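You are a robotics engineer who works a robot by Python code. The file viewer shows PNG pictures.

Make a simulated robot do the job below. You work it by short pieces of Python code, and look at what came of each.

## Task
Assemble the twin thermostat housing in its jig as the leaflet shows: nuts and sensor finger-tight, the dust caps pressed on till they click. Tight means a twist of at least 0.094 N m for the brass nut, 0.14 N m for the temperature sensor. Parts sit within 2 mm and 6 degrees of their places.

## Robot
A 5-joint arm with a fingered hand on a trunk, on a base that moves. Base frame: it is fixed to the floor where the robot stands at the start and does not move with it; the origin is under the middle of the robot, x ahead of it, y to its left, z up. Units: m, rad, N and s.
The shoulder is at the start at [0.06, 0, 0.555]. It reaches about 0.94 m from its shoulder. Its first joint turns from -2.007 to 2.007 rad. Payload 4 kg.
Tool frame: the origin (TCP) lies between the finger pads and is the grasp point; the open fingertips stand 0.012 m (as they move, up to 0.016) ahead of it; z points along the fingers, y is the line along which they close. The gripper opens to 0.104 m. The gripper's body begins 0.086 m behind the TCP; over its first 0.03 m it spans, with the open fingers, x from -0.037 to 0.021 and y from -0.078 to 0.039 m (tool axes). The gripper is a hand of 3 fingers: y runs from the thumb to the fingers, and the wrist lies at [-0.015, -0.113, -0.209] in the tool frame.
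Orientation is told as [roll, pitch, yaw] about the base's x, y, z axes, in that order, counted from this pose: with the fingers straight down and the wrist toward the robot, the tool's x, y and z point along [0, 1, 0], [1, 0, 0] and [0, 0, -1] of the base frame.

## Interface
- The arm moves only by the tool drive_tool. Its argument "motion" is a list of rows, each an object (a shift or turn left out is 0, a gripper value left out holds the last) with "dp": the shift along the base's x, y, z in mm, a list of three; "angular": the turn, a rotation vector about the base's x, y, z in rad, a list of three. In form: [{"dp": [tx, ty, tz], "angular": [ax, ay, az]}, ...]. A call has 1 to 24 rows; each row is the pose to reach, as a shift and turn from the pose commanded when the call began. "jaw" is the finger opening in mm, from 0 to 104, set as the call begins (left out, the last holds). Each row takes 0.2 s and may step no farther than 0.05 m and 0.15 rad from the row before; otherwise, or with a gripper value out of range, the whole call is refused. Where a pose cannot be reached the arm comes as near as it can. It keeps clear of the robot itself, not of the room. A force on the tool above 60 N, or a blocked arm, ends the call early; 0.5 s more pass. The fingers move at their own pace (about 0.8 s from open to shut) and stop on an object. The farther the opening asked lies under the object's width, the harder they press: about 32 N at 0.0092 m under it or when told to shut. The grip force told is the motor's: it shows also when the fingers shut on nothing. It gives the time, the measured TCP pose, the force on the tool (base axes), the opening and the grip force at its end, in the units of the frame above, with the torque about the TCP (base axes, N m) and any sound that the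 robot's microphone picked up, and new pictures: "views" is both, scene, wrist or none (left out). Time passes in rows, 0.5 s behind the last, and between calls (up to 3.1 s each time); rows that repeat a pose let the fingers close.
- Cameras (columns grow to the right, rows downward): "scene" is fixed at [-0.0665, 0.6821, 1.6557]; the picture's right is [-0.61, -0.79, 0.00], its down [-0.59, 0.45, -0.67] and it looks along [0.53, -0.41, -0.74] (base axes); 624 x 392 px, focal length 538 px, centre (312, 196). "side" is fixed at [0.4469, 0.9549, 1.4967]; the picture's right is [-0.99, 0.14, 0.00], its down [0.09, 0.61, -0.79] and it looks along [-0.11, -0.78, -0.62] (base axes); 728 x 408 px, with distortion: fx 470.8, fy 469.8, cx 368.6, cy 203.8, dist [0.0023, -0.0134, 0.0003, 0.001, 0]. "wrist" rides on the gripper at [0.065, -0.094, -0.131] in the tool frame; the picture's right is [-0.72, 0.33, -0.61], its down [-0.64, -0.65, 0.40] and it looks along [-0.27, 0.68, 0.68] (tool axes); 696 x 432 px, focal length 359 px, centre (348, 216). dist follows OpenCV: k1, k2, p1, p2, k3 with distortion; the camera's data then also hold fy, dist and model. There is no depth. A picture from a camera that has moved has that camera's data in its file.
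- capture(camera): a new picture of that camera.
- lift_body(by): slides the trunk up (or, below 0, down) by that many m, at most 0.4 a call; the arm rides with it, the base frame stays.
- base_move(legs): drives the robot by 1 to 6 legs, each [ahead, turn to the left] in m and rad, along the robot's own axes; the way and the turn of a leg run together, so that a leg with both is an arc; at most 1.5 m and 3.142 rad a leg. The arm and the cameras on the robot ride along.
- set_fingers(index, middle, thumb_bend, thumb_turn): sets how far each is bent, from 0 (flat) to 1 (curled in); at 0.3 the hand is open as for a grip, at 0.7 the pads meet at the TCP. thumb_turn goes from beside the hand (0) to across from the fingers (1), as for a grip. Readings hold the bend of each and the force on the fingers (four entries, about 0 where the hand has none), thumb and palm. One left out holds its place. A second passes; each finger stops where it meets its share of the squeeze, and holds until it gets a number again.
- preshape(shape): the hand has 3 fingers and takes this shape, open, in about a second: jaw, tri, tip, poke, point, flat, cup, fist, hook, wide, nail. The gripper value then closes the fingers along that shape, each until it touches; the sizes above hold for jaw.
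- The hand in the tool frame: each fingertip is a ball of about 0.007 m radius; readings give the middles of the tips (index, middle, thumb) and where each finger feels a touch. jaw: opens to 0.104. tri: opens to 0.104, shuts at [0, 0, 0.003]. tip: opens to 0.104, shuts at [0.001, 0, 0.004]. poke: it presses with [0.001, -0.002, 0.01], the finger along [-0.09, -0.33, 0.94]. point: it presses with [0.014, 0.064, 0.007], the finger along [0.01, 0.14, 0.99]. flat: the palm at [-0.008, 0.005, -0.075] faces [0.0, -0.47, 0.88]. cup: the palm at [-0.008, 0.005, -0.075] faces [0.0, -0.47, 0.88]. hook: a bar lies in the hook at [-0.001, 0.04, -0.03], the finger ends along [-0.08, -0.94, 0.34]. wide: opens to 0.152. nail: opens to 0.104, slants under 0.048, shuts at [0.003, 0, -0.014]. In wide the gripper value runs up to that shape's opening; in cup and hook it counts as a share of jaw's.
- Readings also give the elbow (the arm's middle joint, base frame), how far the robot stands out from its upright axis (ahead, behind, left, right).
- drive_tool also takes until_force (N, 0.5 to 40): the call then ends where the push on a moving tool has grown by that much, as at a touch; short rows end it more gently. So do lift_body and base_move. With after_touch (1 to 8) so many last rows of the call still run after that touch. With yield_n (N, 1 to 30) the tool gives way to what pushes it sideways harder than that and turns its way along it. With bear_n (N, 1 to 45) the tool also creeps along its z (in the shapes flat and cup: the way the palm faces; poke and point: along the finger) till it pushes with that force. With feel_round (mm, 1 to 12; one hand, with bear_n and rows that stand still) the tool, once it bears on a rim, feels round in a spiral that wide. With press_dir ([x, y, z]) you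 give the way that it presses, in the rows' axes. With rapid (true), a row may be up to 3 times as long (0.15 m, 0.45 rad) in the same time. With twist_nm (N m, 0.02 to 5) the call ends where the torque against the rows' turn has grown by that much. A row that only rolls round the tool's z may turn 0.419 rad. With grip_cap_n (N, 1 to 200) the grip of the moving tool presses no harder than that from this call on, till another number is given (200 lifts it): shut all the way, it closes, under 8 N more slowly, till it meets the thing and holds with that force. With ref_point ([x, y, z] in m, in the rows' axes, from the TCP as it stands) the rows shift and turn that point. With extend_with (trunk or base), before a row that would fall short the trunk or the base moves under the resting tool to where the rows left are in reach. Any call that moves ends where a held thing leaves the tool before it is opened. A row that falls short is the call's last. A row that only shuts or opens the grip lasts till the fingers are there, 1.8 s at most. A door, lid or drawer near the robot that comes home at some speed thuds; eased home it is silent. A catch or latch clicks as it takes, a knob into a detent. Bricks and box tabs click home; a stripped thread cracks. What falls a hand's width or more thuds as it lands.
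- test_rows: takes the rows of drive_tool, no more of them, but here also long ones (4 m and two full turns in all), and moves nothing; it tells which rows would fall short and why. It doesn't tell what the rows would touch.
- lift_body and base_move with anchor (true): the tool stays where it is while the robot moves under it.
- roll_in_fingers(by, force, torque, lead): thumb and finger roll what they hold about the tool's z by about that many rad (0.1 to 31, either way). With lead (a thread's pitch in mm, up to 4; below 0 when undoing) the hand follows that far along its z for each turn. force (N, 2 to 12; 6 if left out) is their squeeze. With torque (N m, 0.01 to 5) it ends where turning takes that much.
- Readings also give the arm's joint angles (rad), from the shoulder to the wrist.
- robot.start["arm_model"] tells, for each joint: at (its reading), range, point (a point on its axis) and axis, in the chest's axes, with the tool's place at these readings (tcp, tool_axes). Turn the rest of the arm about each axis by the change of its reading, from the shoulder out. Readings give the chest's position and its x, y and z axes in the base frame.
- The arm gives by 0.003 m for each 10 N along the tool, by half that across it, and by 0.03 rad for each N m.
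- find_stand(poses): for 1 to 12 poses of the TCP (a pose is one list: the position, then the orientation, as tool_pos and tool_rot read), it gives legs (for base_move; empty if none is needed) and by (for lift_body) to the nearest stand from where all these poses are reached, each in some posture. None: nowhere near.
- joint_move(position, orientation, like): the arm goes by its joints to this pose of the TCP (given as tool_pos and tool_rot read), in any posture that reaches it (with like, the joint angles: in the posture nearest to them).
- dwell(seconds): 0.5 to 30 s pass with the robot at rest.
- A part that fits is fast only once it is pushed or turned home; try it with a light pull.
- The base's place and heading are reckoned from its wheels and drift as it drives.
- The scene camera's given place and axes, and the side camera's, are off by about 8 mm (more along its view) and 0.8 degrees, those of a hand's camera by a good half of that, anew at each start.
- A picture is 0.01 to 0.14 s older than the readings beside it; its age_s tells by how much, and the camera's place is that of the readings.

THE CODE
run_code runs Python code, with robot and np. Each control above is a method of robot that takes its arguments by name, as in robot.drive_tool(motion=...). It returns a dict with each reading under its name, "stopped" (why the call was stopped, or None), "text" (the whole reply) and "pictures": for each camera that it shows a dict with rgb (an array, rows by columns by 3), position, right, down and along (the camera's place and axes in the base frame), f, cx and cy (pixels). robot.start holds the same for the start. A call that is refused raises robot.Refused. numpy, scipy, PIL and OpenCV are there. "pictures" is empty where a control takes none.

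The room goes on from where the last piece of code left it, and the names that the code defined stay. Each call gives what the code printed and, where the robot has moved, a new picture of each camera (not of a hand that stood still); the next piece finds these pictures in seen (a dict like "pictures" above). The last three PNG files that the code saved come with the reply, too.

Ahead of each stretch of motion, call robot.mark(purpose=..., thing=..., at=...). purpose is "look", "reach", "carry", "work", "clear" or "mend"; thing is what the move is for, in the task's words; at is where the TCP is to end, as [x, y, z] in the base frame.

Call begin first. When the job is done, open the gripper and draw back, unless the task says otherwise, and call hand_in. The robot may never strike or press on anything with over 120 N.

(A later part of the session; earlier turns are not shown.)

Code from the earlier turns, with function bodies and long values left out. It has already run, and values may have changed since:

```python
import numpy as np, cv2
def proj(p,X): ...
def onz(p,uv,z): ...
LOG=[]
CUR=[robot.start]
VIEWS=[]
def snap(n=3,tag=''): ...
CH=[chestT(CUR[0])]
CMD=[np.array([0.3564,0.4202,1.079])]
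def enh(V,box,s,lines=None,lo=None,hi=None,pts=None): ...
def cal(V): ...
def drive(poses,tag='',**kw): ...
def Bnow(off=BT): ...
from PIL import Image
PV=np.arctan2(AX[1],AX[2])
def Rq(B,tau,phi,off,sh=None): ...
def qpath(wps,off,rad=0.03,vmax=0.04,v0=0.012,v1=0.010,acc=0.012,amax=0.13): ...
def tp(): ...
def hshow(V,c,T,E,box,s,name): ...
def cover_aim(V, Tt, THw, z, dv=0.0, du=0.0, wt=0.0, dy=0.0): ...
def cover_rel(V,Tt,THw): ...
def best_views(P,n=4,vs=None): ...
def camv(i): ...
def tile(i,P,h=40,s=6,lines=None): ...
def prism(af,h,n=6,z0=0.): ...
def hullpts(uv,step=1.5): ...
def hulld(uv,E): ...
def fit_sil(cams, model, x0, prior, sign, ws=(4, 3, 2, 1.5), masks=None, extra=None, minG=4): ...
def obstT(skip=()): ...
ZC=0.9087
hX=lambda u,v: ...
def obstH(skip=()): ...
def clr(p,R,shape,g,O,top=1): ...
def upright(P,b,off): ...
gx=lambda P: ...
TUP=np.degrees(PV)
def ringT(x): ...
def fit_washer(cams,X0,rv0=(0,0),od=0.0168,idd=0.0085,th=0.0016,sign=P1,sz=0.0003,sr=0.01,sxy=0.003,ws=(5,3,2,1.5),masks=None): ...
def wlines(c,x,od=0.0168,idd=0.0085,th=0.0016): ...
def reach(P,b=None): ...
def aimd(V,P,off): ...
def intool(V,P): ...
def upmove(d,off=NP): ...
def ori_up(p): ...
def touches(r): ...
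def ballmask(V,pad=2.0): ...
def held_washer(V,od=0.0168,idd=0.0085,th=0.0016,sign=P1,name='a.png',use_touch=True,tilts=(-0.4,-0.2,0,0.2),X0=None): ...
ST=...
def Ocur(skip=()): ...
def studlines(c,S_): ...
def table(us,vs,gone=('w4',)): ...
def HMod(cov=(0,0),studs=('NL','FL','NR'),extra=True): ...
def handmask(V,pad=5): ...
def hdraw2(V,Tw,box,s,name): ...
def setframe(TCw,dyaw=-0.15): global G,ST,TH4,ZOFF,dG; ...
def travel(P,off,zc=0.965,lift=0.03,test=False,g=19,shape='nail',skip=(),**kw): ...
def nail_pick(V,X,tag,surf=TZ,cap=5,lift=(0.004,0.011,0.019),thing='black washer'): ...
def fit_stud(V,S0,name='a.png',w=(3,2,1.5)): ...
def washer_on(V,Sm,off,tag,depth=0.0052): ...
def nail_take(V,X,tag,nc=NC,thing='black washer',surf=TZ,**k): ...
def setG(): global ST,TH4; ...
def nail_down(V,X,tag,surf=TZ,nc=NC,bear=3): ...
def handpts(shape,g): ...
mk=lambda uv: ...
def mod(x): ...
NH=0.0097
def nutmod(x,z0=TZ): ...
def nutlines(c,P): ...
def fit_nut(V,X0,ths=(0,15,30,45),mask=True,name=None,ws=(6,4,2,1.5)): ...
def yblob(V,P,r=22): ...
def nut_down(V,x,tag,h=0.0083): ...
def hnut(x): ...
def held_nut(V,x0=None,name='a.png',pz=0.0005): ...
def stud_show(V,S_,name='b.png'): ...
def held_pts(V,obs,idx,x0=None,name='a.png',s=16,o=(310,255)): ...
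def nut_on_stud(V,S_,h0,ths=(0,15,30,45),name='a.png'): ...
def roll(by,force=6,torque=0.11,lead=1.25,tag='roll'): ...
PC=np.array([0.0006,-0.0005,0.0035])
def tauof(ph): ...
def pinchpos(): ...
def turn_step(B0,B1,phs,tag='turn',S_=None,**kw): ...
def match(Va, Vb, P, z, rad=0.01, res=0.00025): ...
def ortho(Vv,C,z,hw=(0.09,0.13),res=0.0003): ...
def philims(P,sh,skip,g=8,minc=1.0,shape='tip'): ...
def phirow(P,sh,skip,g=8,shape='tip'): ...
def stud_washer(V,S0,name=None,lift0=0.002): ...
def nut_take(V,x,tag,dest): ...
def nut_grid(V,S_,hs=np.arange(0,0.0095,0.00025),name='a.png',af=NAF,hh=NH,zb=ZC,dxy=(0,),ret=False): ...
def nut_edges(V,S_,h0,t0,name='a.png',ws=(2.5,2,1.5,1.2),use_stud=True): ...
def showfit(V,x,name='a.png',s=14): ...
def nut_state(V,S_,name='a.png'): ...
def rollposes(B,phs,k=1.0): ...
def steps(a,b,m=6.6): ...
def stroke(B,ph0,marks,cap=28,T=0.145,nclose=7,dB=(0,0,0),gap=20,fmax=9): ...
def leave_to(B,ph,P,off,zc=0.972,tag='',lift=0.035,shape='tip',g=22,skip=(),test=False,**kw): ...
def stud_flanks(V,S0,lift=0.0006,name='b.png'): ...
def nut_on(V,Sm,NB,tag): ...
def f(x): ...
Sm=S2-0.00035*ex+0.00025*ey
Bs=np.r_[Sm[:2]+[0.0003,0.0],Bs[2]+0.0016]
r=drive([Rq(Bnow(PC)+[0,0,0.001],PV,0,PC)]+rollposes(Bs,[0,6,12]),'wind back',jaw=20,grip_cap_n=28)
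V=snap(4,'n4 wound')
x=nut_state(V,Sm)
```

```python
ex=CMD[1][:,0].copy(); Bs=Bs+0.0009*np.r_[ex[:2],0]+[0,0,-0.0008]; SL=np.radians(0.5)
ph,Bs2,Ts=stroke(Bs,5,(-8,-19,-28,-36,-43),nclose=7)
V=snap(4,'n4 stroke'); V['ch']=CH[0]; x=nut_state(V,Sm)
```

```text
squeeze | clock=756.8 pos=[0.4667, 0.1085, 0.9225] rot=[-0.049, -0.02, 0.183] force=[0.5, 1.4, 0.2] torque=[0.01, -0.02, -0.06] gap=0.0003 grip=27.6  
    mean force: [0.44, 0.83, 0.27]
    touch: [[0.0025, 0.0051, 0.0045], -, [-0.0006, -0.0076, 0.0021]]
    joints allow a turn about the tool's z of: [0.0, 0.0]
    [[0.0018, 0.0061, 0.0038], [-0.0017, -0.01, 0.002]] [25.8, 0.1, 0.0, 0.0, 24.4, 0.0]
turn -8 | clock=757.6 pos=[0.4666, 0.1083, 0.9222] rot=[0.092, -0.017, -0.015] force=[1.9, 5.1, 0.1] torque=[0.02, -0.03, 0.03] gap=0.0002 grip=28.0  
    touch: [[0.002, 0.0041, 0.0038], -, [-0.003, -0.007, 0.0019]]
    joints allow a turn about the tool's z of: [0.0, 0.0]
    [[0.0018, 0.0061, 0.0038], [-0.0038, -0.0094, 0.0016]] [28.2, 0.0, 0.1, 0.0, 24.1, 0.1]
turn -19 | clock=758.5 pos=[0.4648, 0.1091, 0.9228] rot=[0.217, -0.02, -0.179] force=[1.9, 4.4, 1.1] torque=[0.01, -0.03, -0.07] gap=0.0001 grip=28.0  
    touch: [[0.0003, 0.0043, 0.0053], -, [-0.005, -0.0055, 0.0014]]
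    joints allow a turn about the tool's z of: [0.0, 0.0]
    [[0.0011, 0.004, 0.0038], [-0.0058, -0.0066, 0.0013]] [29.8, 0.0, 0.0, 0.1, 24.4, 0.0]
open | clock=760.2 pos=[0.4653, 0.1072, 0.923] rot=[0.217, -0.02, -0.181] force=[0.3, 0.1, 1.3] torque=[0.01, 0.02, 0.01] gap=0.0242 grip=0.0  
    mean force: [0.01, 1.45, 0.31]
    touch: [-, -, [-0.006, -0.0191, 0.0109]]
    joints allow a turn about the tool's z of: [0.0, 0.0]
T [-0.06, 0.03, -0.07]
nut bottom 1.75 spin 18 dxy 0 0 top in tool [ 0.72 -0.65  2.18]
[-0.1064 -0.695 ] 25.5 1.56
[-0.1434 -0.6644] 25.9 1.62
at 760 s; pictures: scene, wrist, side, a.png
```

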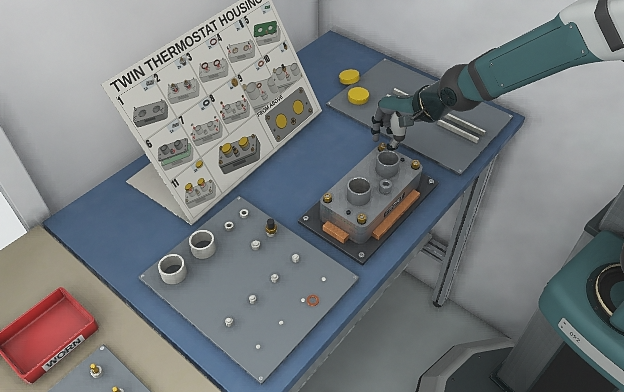

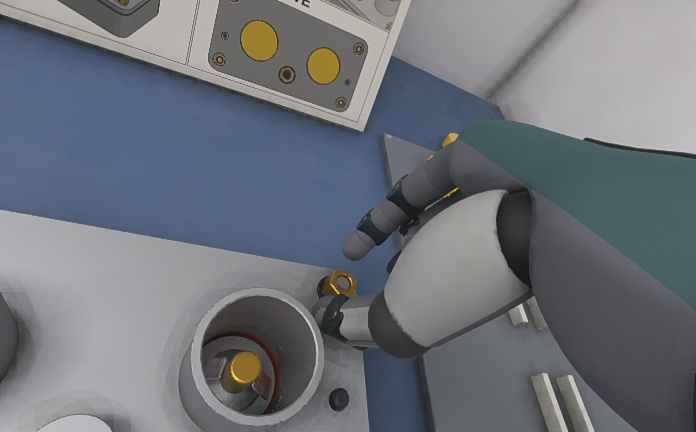

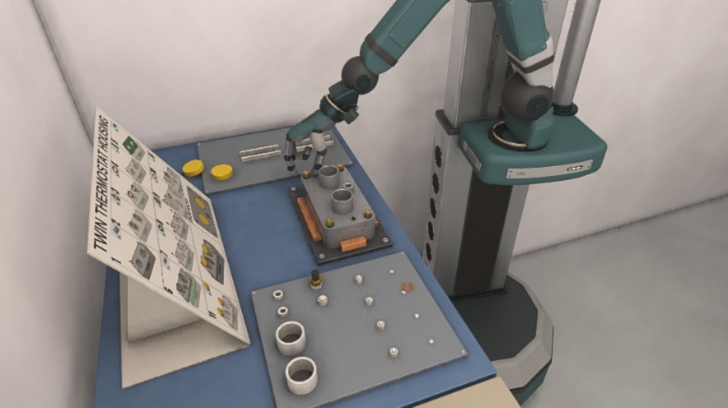

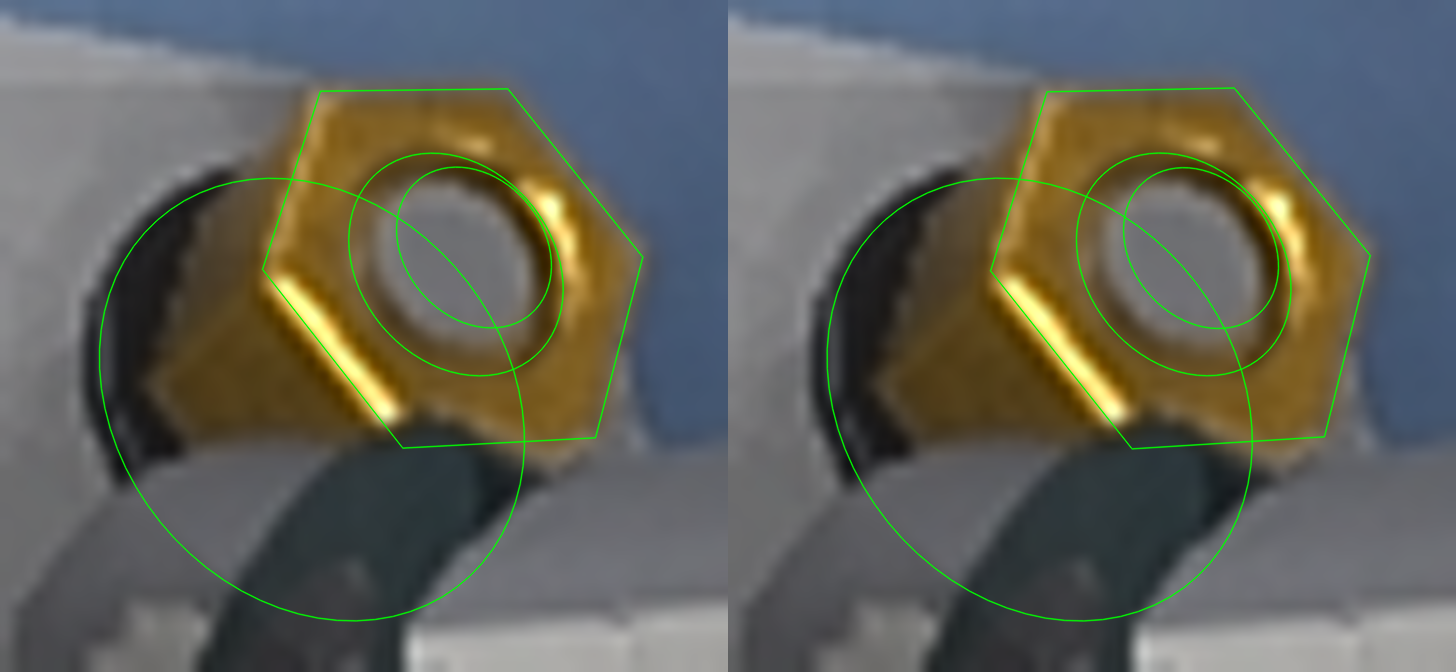

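```python
H=[v for v in VIEWS if v['tag']=='held']+[v for v in VIEWS if v['tag']=='n4 rolled'][-1:]
Image.fromarray(np.hstack([enh(v,(305,240,375,320),7,lo=10,hi=200) for v in H])).save('a.png')
for t,r_ in LOG[-60:]:
    if t.startswith(('squeeze','turn','roll','pinch','grip nut')): 
        ft=np.array(r_['fingertips']); print(f"{t:10}",r_['finger_gap'],r_['grasp_force'],np.linalg.norm(ft[0]-ft[2]).round(4),ft[0],ft[2],r_['bend'],r_['finger forces'][0::4],[l for l in r_['text'].split('\n') if 'sound' in l])
```

```text
grip nut   0.0099 7.0 0.0232 [0.0007 0.0106 0.003 ] [-0.0004 -0.0126  0.0033] [0.66, 0.96, 0.66, 1.0] [10.1, 9.9] []
turn       0.0095 7.2 0.0244 [0.0007 0.0106 0.003 ] [-0.0009 -0.0137  0.0036] [0.66, 1.0, 0.66, 1.0] [7.1, 7.2] []
turn       0.0088 15.3 0.0231 [0.0007 0.0106 0.003 ] [ 0.0003 -0.0125  0.0041] [0.67, 1.0, 0.66, 1.0] [10.8, 12.3] []
grip nut   0.0082 28.0 0.0209 [0.0019 0.0088 0.0034] [-0.0003 -0.012   0.0024] [0.69, 1.0, 0.65, 1.0] [25.4, 25.8] []
turn       0.0075 27.6 0.0215 [0.0019 0.0088 0.0034] [-0.0031 -0.0121  0.0019] [0.69, 1.0, 0.65, 1.0] [24.7, 26.1] []
turn       0.0067 28.2 0.0215 [0.0022 0.0091 0.0036] [-0.004  -0.0114  0.0018] [0.69, 1.0, 0.66, 1.0] [27.2, 27.8] []
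turn       0.0068 27.6 0.0216 [0.002  0.0096 0.0045] [-0.0034 -0.0111  0.0012] [0.68, 1.0, 0.65, 1.0] [29.7, 29.9] []
pinch n3   0.0116 6.4 0.0236 [0.0012 0.0117 0.0029] [-0.0001 -0.0119  0.0025] [0.66, 0.94, 0.66, 1.0] [4.3, 7.2] []
roll       0.0174 0.0 0.031 [0.0051 0.0153 0.004 ] [-0.0037 -0.0144  0.0034] [0.64, 0.96, 0.66, 1.0] [0.0, 0.1] []
roll       0.0174 0.1 0.031 [0.0068 0.014  0.0039] [-0.007  -0.0137  0.0028] [0.65, 0.95, 0.66, 1.0] [0.0, 0.0] []
roll       0.0074 8.9 0.0221 [0.001  0.0104 0.0039] [ 0.     -0.0116  0.0027] [0.67, 1.0, 0.67, 1.0] [10.7, 9.4] []
squeeze    0.0063 27.7 0.0219 [0.001  0.0104 0.0039] [-0.0012 -0.0113  0.0019] [0.68, 1.0, 0.67, 1.0] [25.8, 27.0] []
turn -13   0.006 28.1 0.0211 [0.0024 0.0089 0.0035] [-0.003  -0.0114  0.002 ] [0.68, 1.0, 0.66, 1.0] [27.1, 28.1] []
turn -26   0.0057 28.2 0.0211 [0.0024 0.0089 0.0035] [-0.0059 -0.0104  0.0021] [0.68, 1.0, 0.67, 1.0] [29.0, 33.9] []
turn -37   0.0053 28.0 0.0212 [0.0023 0.0103 0.0046] [-0.006  -0.0089  0.0012] [0.67, 1.0, 0.66, 1.0] [35.9, 46.0] []
pinch n2   0.0082 5.9 0.0228 [0.0011 0.0093 0.0044] [-0.0006 -0.0134  0.0028] [0.67, 0.95, 0.66, 1.0] [7.1, 6.0] []
roll       0.013 0.0 0.0323 [0.0056 0.0144 0.0055] [-0.004  -0.0163  0.0025] [0.64, 0.96, 0.64, 1.0] [0.0, 0.0] []
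roll       0.0078 8.6 0.0236 [0.0015 0.0103 0.0036] [ 0.0006 -0.0133  0.0028] [0.67, 1.0, 0.65, 1.0] [11.1, 8.6] []
squeeze    0.0053 15.5 0.0222 [0.0013 0.0089 0.004 ] [-0.001  -0.0132  0.0032] [0.68, 1.0, 0.66, 1.0] [23.5, 24.9] []
turn 23    0.0053 27.6 0.0222 [0.0013 0.0089 0.004 ] [-0.001  -0.0132  0.0032] [0.68, 1.0, 0.66, 1.0] [28.2, 26.5] []
turn 12    0.0052 28.0 0.0216 [0.0013 0.0089 0.004 ] [-0.0017 -0.0125  0.003 ] [0.68, 1.0, 0.66, 1.0] [30.0, 27.1] []
turn 3     0.0052 27.9 0.0216 [0.0013 0.0089 0.004 ] [-0.0017 -0.0125  0.003 ] [0.68, 1.0, 0.66, 1.0] [30.4, 28.6] []
pinch n4   0.009 6.1 0.0229 [0.0009 0.0097 0.0043] [ 0.0004 -0.0132  0.0034] [0.67, 0.95, 0.66, 1.0] [7.5, 6.2] []
roll       0.0136 0.0 0.0315 [0.0072 0.0131 0.0035] [-0.0057 -0.0156  0.0027] [0.65, 0.96, 0.66, 1.0] [0.0, 0.1] []
roll       0.0029 9.2 0.0159 [0.0009 0.0046 0.0037] [-0.0022 -0.0109  0.0021] [0.7, 1.0, 0.67, 1.0] [9.7, 7.3] []
squeeze    0.0003 27.6 0.0166 [0.0018 0.0061 0.0038] [-0.0017 -0.01    0.002 ] [0.7, 0.98, 0.68, 1.0] [25.8, 24.4] []
turn -8    0.0002 28.0 0.0166 [0.0018 0.0061 0.0038] [-0.0038 -0.0094  0.0016] [0.7, 1.0, 0.68, 1.0] [28.2, 24.1] []
turn -19   0.0001 28.0 0.0129 [0.0011 0.004  0.0038] [-0.0058 -0.0066  0.0013] [0.7, 1.0, 0.68, 1.0] [29.8, 24.4] []
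at 760 s; pictures: a.png
```

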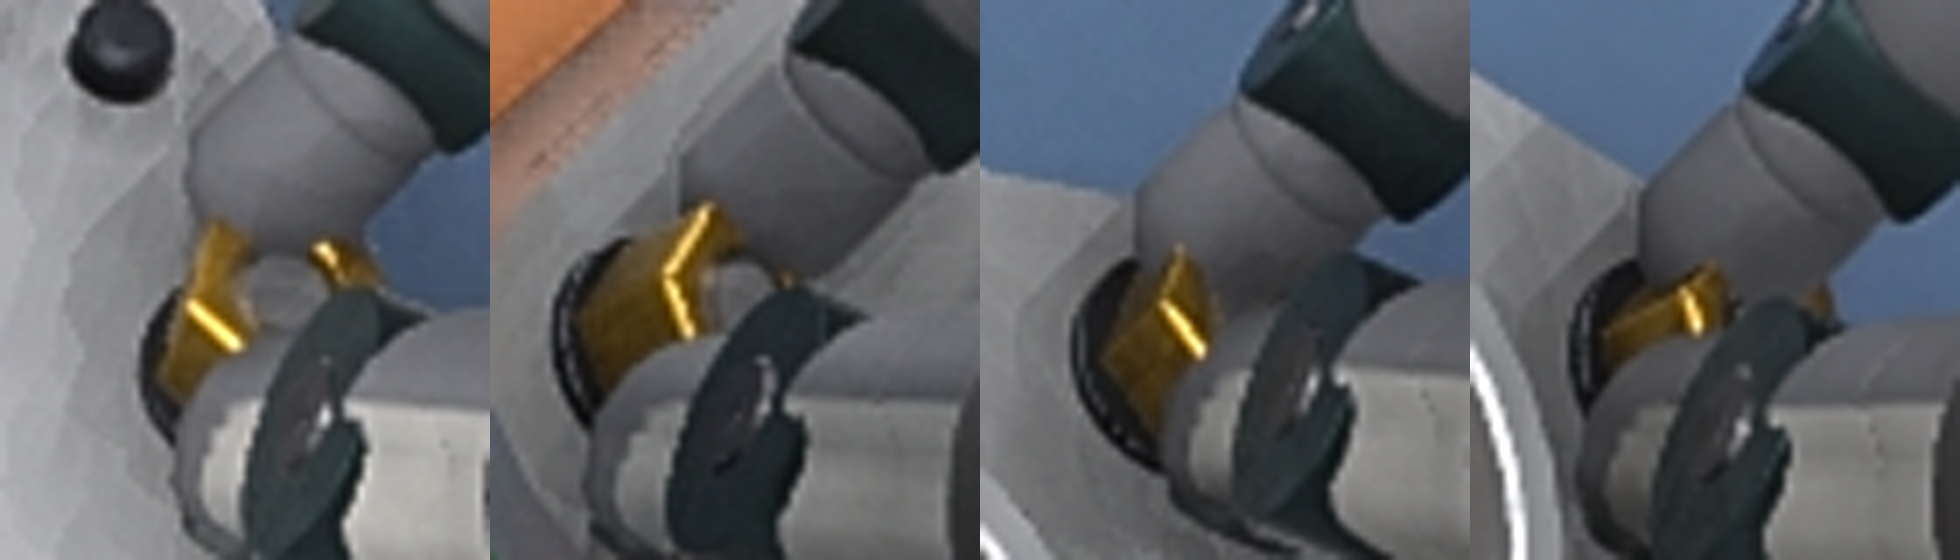

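```python
Bs3=Bs2+[0,0.0003,0.0003]
r=drive(rollposes(Bs3,steps(-19,8,7)),'wind back'); V=snap(4,'n4 wound'); V['ch']=CH[0]; x=nut_state(V,Sm,name='b.png'); print(intool(V,np.r_[x[:2],ZC+x[3]+NH]))
def dist(r): ft=np.array(r['fingertips']); return round(float(np.linalg.norm(ft[0]-ft[2])*1e3),1)
ims=[]
for cap,n in ((7,5),(14,3)):
    r=drive(rollposes(Bs3,(8,)*n),f'pinch {cap}',jaw=0,grip_cap_n=cap); print('   ',dist(r),r['fingertips'][::2],r['finger forces'])
    Vh=snap(2,'held'); Vh['ch']=CH[0]; ims.append(enh(Vh,(305,240,375,320),9,lo=10,hi=200))
    if dist(r)<20: break
Image.fromarray(np.hstack(ims)).save('a.png')
```

```text
wind back | clock=761.5 pos=[0.4643, 0.11, 0.9237] rot=[-0.084, -0.022, 0.236] force=[-0.6, -0.3, -0.1] torque=[-0.02, 0.01, -0.01] gap=0.0195 grip=0.0  
    joints allow a turn about the tool's z of: [0.0, 0.0]
nut bottom 1.75 spin 21 dxy 0 0 top in tool [-0.37 -0.36  3.44]
[ 0.3616 -0.2374] 26.3 1.71
[ 0.3634 -0.2414] 26.5 1.7
[-0.68 -0.07  3.52]
pinch 7 | clock=763.4 pos=[0.4642, 0.1104, 0.9235] rot=[-0.082, -0.022, 0.235] force=[-0.1, 0.1, 0.1] torque=[0.01, 0.0, 0.02] gap=0.0087 grip=7.5  
    mean force: [0.0, 0.12, 0.08]
    touch: [[0.0003, 0.0063, 0.0042], -, [0.0009, -0.0083, 0.0034]]
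    joints allow a turn about the tool's z of: [0.0, 0.0]
    22.8 [[0.0009, 0.0102, 0.0044], [-0.0011, -0.0125, 0.003]] [6.2, 0.1, 0.0, 0.0, 6.4, 0.0]
pinch 14 | clock=764.1 pos=[0.4641, 0.1104, 0.9234] rot=[-0.082, -0.022, 0.235] force=[-1.6, -0.3, 0.2] torque=[0.01, 0.02, 0.02] gap=0.0082 grip=13.8  
    mean force: [-0.16, -0.51, -0.22]
    touch: [[-0.0005, 0.0067, 0.0044], -, [-0.0008, -0.008, 0.0026]]
    joints allow a turn about the tool's z of: [0.0, 0.0]
    22.8 [[0.0009, 0.0102, 0.0044], [-0.0011, -0.0125, 0.003]] [12.6, 0.0, 0.1, 0.0, 13.2, 0.0]
at 764 s; pictures: scene, wrist, side, b.png, a.png
```

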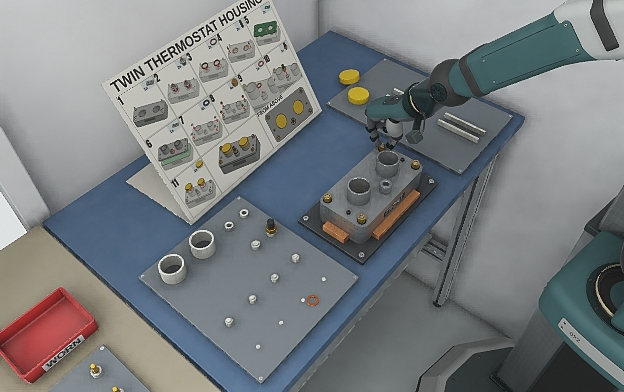

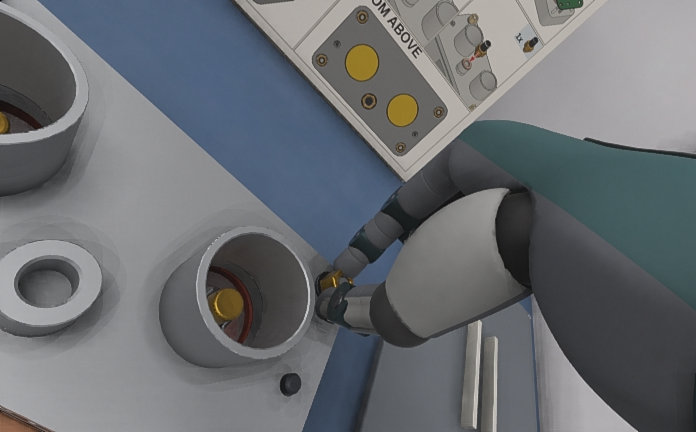

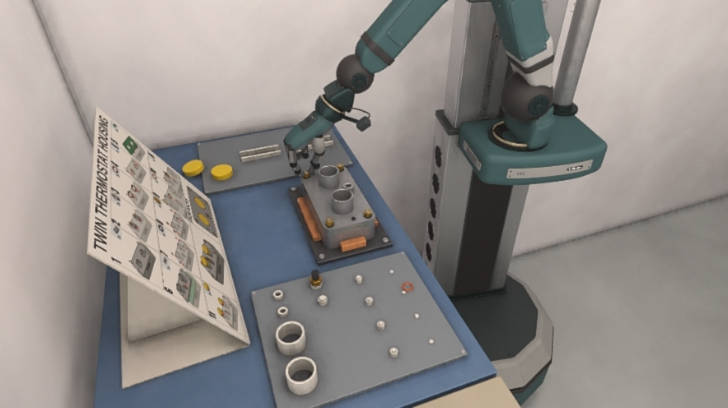

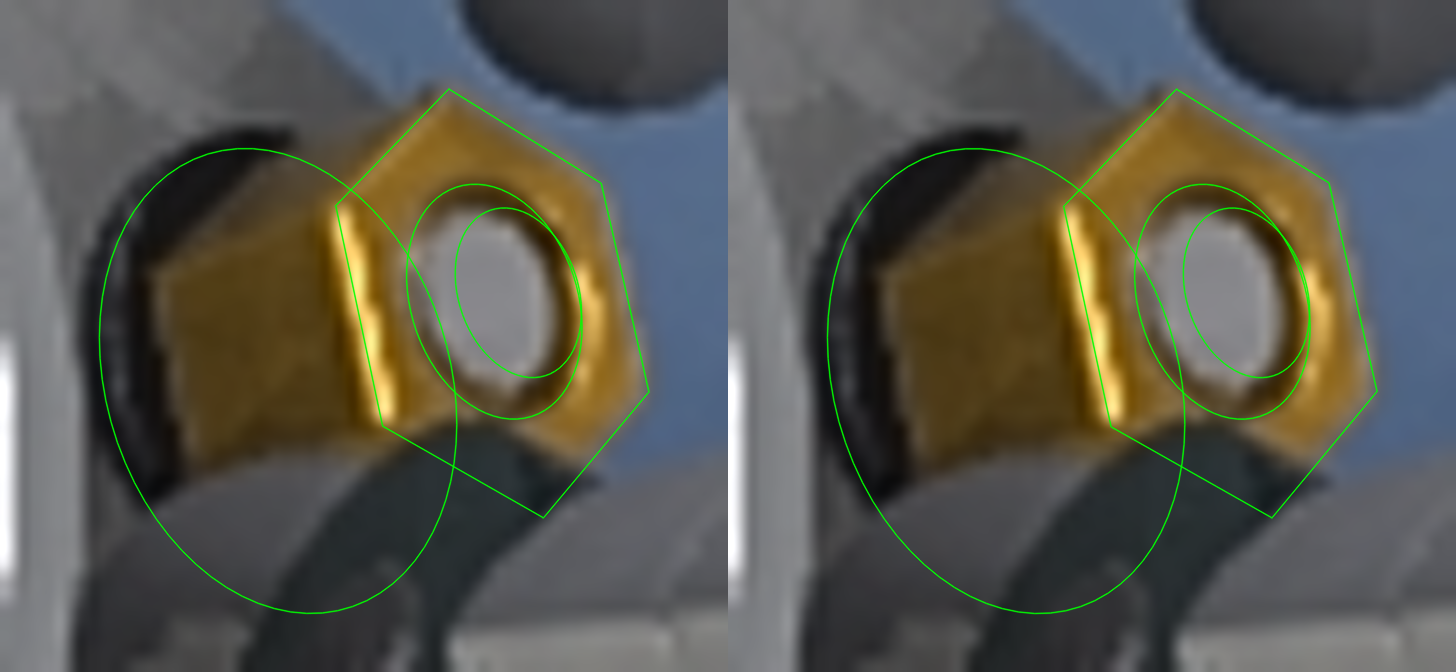

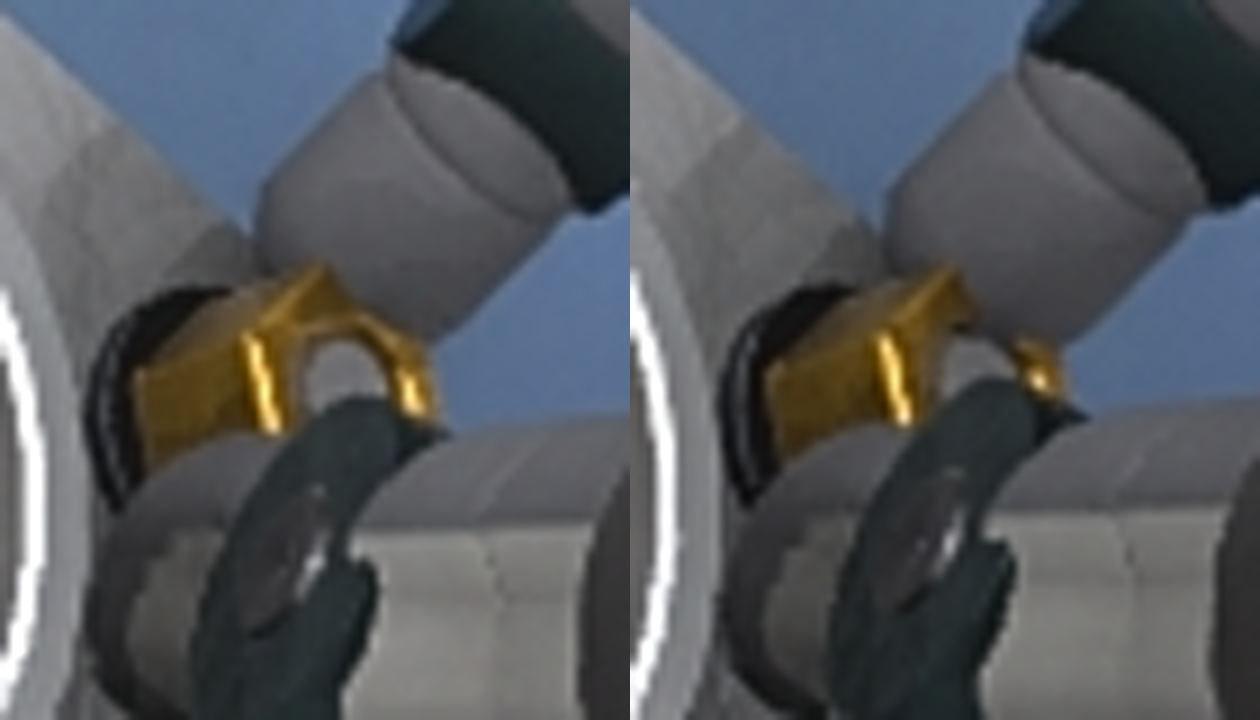

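```python
ph,Bs2,Ts=stroke(Bs3,8,(-4,-14,-23,-31,-38),cap=22,nclose=2,dB=(0,-0.0006,0))
V=snap(4,'n4 stroke'); V['ch']=CH[0]; x=nut_state(V,Sm)
```

```text
squeeze | clock=764.7 pos=[0.464, 0.1105, 0.9234] rot=[-0.082, -0.022, 0.235] force=[-0.9, -0.2, 0.6] torque=[-0.01, -0.02, 0.07] gap=0.0067 grip=22.2  
    mean force: [-0.62, -0.4, -0.25]
    touch: [[0.0007, 0.0061, 0.0049], -, [0.0004, -0.0081, 0.0029]]
    joints allow a turn about the tool's z of: [0.0, 0.0]
    [[0.0004, 0.0091, 0.0043], [-0.002, -0.0125, 0.0026]] [18.9, 0.1, 0.1, 0.0, 20.2, 0.1]
turn -4 | clock=765.5 pos=[0.4643, 0.1093, 0.9229] rot=[0.05, -0.017, 0.047] force=[-1.9, 2.0, -0.2] torque=[0.02, 0.0, 0.03] gap=0.0074 grip=22.1  
    touch: [[0.0003, 0.0063, 0.0041], -, [-0.0009, -0.0081, 0.0033]]
    joints allow a turn about the tool's z of: [0.0, 0.0]
    [[0.0019, 0.009, 0.0036], [-0.0035, -0.0121, 0.0011]] [22.0, 0.0, 0.0, 0.0, 22.6, 0.0]
turn -14 | clock=766.4 pos=[0.4643, 0.1088, 0.9228] rot=[0.16, -0.016, -0.106] force=[-1.0, 1.3, -0.8] torque=[-0.01, -0.03, 0.04] gap=0.0072 grip=22.1  
    touch: [[0.001, 0.0065, 0.0031], -, [-0.0003, -0.0076, 0.003]]
    joints allow a turn about the tool's z of: [0.0, 0.0]
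    [[0.0019, 0.009, 0.0036], [-0.0016, -0.012, 0.0016]] [22.4, 0.1, 0.1, 0.1, 23.1, 0.0]
turn -23 | clock=767.1 pos=[0.4646, 0.1073, 0.9219] rot=[0.263, -0.02, -0.236] force=[0.1, 1.4, 2.0] torque=[0.02, -0.03, 0.11] gap=0.0072 grip=22.7  
    touch: [[0.0, 0.0059, 0.0024], -, [-0.0002, -0.008, 0.0026]]
    joints allow a turn about the tool's z of: [0.0, 0.0]
    [[0.0019, 0.009, 0.0036], [-0.0016, -0.012, 0.0016]] [23.9, 0.1, 0.0, 0.0, 23.1, 0.0]
turn -31 | clock=767.8 pos=[0.4633, 0.1079, 0.9226] rot=[0.358, -0.011, -0.348] force=[-1.2, 1.2, 0.8] torque=[0.02, -0.03, 0.08] gap=0.0073 grip=22.4  
    touch: [[0.0018, 0.0062, 0.0026], -, [0.0011, -0.0084, 0.0021]]
    joints allow a turn about the tool's z of: [0.0, 0.0]
    [[0.002, 0.0083, 0.0031], [-0.0003, -0.0102, 0.0023]] [21.0, 0.0, 0.1, 0.2, 21.5, 0.0]
turn -38 | clock=768.7 pos=[0.4629, 0.1078, 0.9225] rot=[0.455, -0.014, -0.444] force=[-0.1, 1.7, 0.1] torque=[-0.04, -0.02, 0.15] gap=0.0069 grip=22.1  
    touch: [[0.0008, 0.0054, 0.0033], -, [0.0007, -0.0076, 0.0028]]
    joints allow a turn about the tool's z of: [0.0, 0.0]
    [[0.001, 0.0076, 0.003], [-0.0003, -0.0102, 0.0023]] [21.4, 0.0, 0.1, 0.0, 21.4, 0.0]
open | clock=770.6 pos=[0.4649, 0.1073, 0.9229] rot=[0.455, -0.012, -0.447] force=[0.5, 0.0, 0.2] torque=[-0.02, 0.01, 0.0] gap=0.0233 grip=0.0  
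    mean force: [0.13, 0.11, 0.19]
    joints allow a turn about the tool's z of: [0.0, 0.0]
T [0.07, 0.03, 0.04, 0.11, 0.08, 0.15]
nut bottom 1.75 spin 54 dxy 0 0 top in tool [ 0.71 -0.21  2.97]
[0.1214 0.2185] 55.8 1.7
[0.1361 0.2315] 56.3 1.7
at 771 s; pictures: scene, wrist, side, a.png
```

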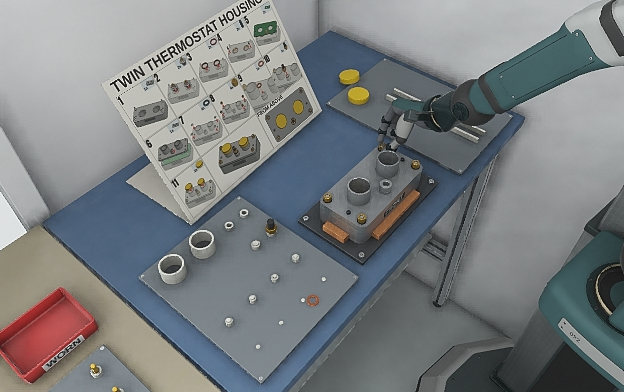

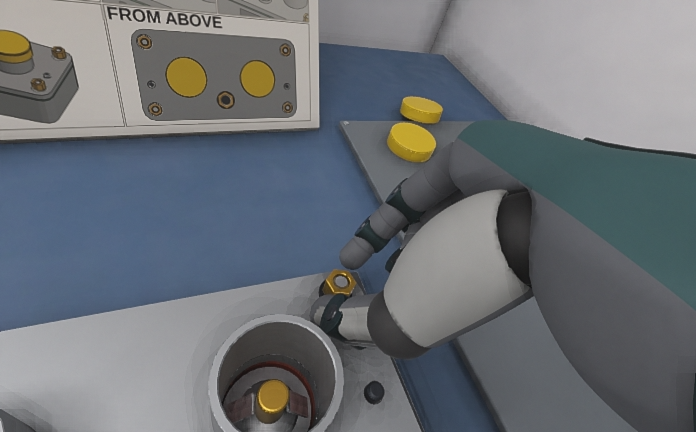

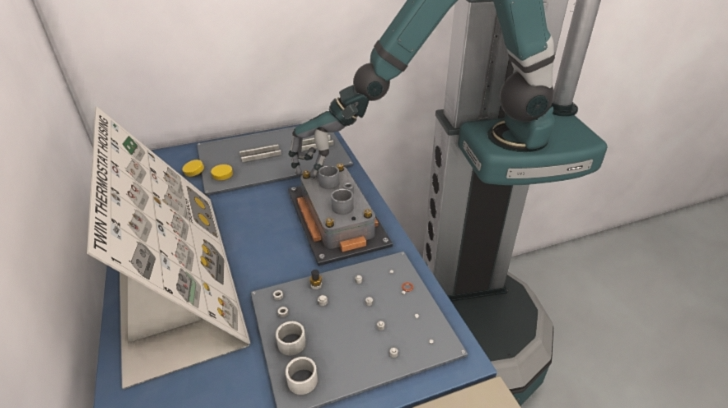

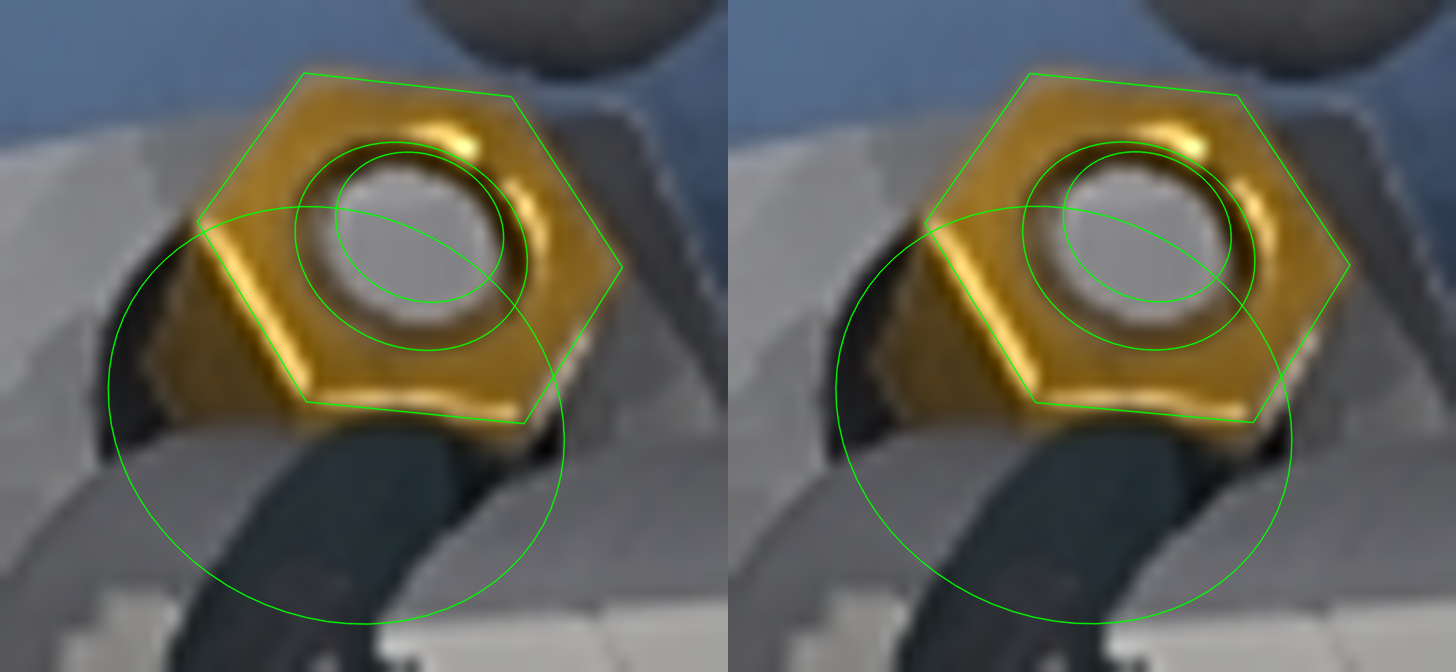

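```python
ST['FR']=np.r_[x[:2],0.9213]; Sm=ST['NR'].copy(); print(Sm)
robot.mark(purpose='reach',thing='brass nut',at=[float(v) for v in np.r_[Sm[:2],0.923]])
t0,f0=tp(); B0=Bnow(PC); Pn=np.r_[Sm[:2],0.9193+0.011]
P_=qpath([(B0+[0,0,0.020],t0,f0*0.85),(np.r_[0.5*(B0+Pn)[:2]+[0.001,-0.004],0.945],TUP,-12),(Pn+[0,0,0.010],TUP,2),(Pn,TUP+0.5,4)],PC,0.015,0.035,0.010,0.007)
cl=[clr(p,R,'tip',21,Ocur(('FR','NR'))) for p,R in P_]; m=sorted([c_[0]+(i,) for i,c_ in enumerate(cl) if c_])[:3]; print(len(P_),m,np.round([(p+R@PC)[2] for p,R in P_],3)); assert m[0][0]>3
r=drive(P_,'to NR')
V=snap(4,'NR hover'); V['ch']=CH[0]; x=nut_state(V,Sm); print(intool(V,np.r_[x[:2],ZC+x[3]+NH]))
```

```text
[0.3893 0.0889 0.9213]
9 [(4.8, 'tIP', 'neckR', 0), (7.0, 'ttip', 'neckR', 2), (8.2, 'ttip', 'neckR', 1)] [0.928 0.937 0.941 0.943 0.944 0.943 0.941 0.937 0.93 ]
to NR | clock=773.8 pos=[0.3905, 0.0891, 0.9331] rot=[-0.037, -0.021, 0.142] force=[1.0, 0.0, -0.2] torque=[0.01, 0.01, -0.06] gap=0.0233 grip=0.0  
    joints allow a turn about the tool's z of: [0.0, 0.0]
nut bottom 2.25 spin 12 dxy 0 0 top in tool [ 0.67 -1.36 12.98]
[0.1458 0.1186] 8.7 2.19
[0.1422 0.1186] 8.7 2.19
[ 0.77 -1.2  13.04]
at 774 s; pictures: scene, wrist, side, a.png
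```

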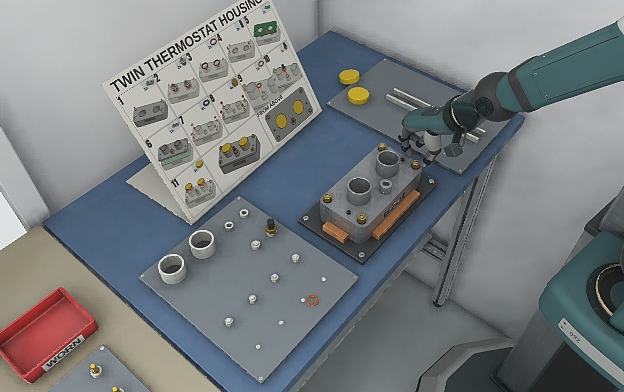

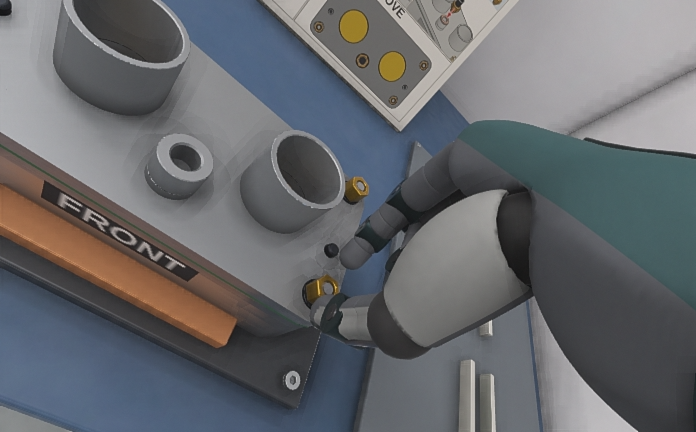

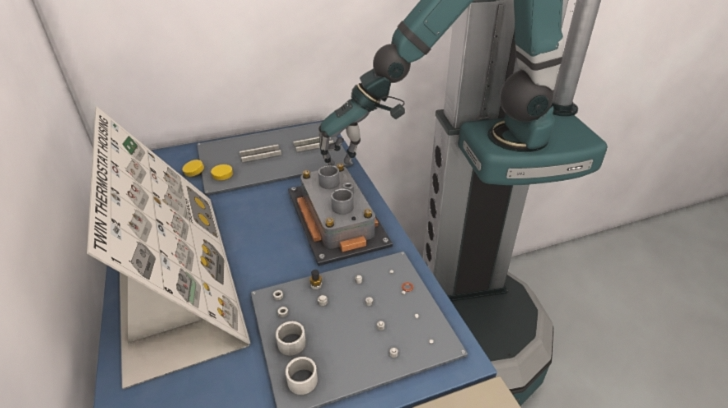

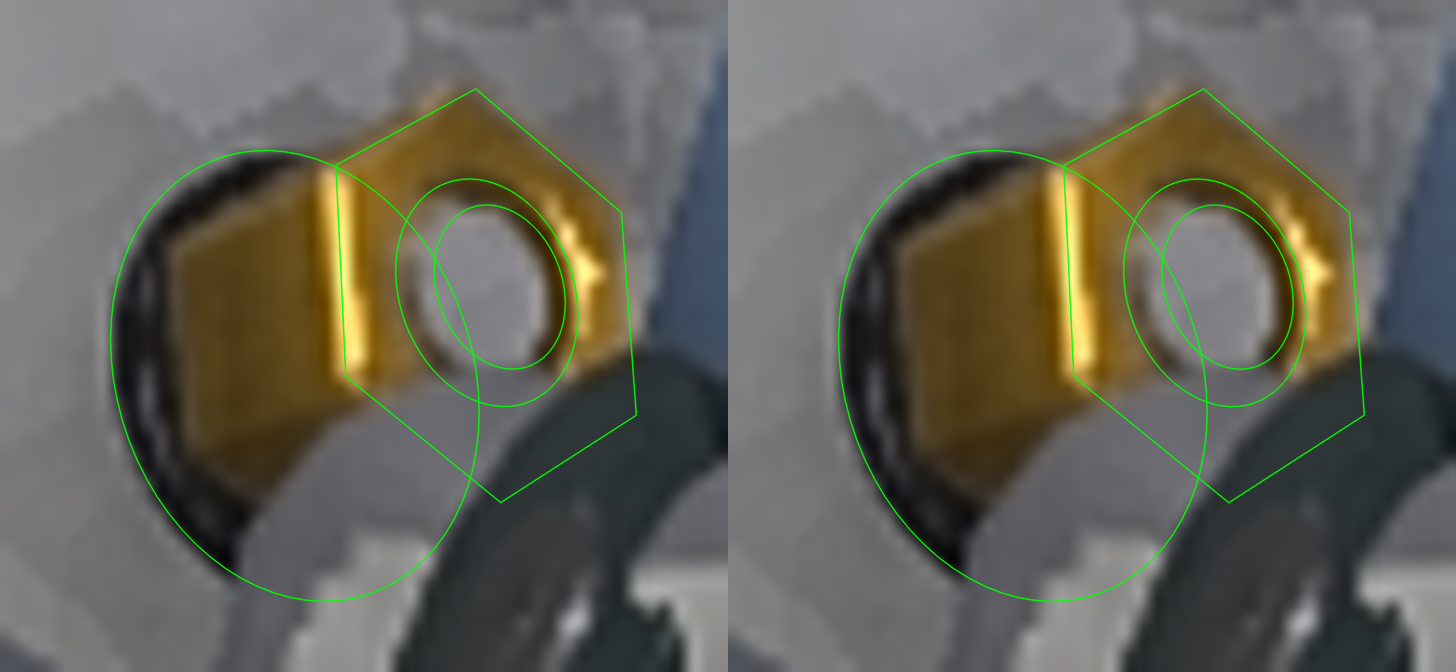

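```python
def flush_top(V,x):
    c=cal(V); return np.array(onz(c,proj(c,np.r_[x[:2],ZC+x[3]+NH])[0],0.9213)).ravel()
Tp=flush_top(V,x); print(Tp,intool(V,Tp)); Bs=aimd(V,Tp-[0,0,0.0019],PC); print(Bs); SL=0
r=drive([rollposes(Bs+[0,0,z],[p])[0] for z,p in ((0.006,1),(0.002,-2),(0,-4))],'down NR',jaw=20); print(r['fingertips'][::2],r['finger forces'],pinchpos()[0])
robot.mark(purpose='work',thing='brass nut',at=[float(v) for v in CUR[0]['tool_pos']])
V=snap(2,'NR wound'); V['ch']=CH[0]; x0_=nut_state(V,Sm,'b.png'); print(intool(V,flush_top(V,x0_)))
ph,Bs2,Ts=stroke(Bs,-4,(-14,-23,-31,-38,-44),cap=22,nclose=7,dB=(0,-0.0006,0.0002))
V=snap(4,'NR stroke'); V['ch']=CH[0]; x=nut_state(V,Sm)
```

```text
[0.3889 0.0893 0.9213] [ 1.11 -1.71 12.31]
[0.3883 0.0889 0.9196]
down NR | clock=774.9 pos=[0.3905, 0.0879, 0.9227] rot=[0.048, -0.009, 0.019] force=[0.3, -0.8, 0.4] torque=[0.02, 0.02, -0.01] gap=0.0233 grip=0.1  
    joints allow a turn about the tool's z of: [0.0, 0.0]
[[0.0002, 0.0173, 0.0047], [0.0, -0.0182, 0.0023]] [0.0, 0.0, 0.1, 0.0, 0.0, 0.0] [0.39   0.0887 0.9192]
nut bottom 2.5 spin 15 dxy 0 0 top in tool [ 0.35 -0.84  2.43]
[0.2374 0.3515] 11.1 2.38
[0.238  0.3514] 11.1 2.38
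[ 0.94 -0.98  2.06]
squeeze | clock=777.2 pos=[0.3906, 0.0878, 0.9221] rot=[0.048, -0.009, 0.021] force=[0.2, -0.5, 0.2] torque=[-0.02, -0.05, 0.0] gap=0.007 grip=22.0  
    mean force: [0.57, -0.19, 0.1]
    touch: [[-0.0001, 0.0061, 0.0044], -, [-0.0004, -0.0077, 0.0033]]
    joints allow a turn about the tool's z of: [0.0, 0.0]
    [[0.0007, 0.0099, 0.004], [-0.0008, -0.0121, 0.0027]] [21.8, 0.0, 0.0, 0.0, 21.0, 0.0]
turn -14 | clock=778.2 pos=[0.3904, 0.0876, 0.9219] rot=[0.157, -0.011, -0.134] force=[2.0, 1.4, -0.6] torque=[-0.06, 0.0, 0.09] gap=0.0069 grip=21.5  
    touch: [[-0.0005, 0.0058, 0.0046], -, [-0.0009, -0.0081, 0.0031]]
    joints allow a turn about the tool's z of: [0.0, 0.0]
    [[0.0007, 0.0099, 0.004], [-0.0016, -0.0117, 0.0019]] [23.7, 0.0, 0.1, 0.0, 21.8, 0.1]
turn -23 | clock=778.9 pos=[0.3902, 0.088, 0.922] rot=[0.258, -0.008, -0.266] force=[2.8, 4.3, 0.1] torque=[-0.01, -0.04, 0.16] gap=0.0069 grip=21.5  
    touch: [[0.0002, 0.0066, 0.0026], -, [-0.0018, -0.0082, 0.0036]]
    joints allow a turn about the tool's z of: [0.0, 0.0]
    [[0.0007, 0.0099, 0.004], [-0.0042, -0.0118, 0.0017]] [28.4, 0.1, 0.1, 0.0, 23.5, 0.0]
open | clock=780.6 pos=[0.3902, 0.0879, 0.9219] rot=[0.258, -0.008, -0.266] force=[0.5, 0.1, -0.1] torque=[-0.02, 0.04, 0.02] gap=0.0202 grip=0.1  
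    mean force: [0.05, 0.16, 0.22]
    joints allow a turn about the tool's z of: [0.0, 0.0]
T [0.0, 0.09, 0.16]
nut bottom 2.25 spin 9 dxy 0 0 top in tool [-0.13  0.02  1.89]
[-0.0328 -0.1532] 11.5 2.01
[-0.032  -0.1537] 11.5 2.01
at 781 s; pictures: scene, wrist, side, b.png, a.png
```

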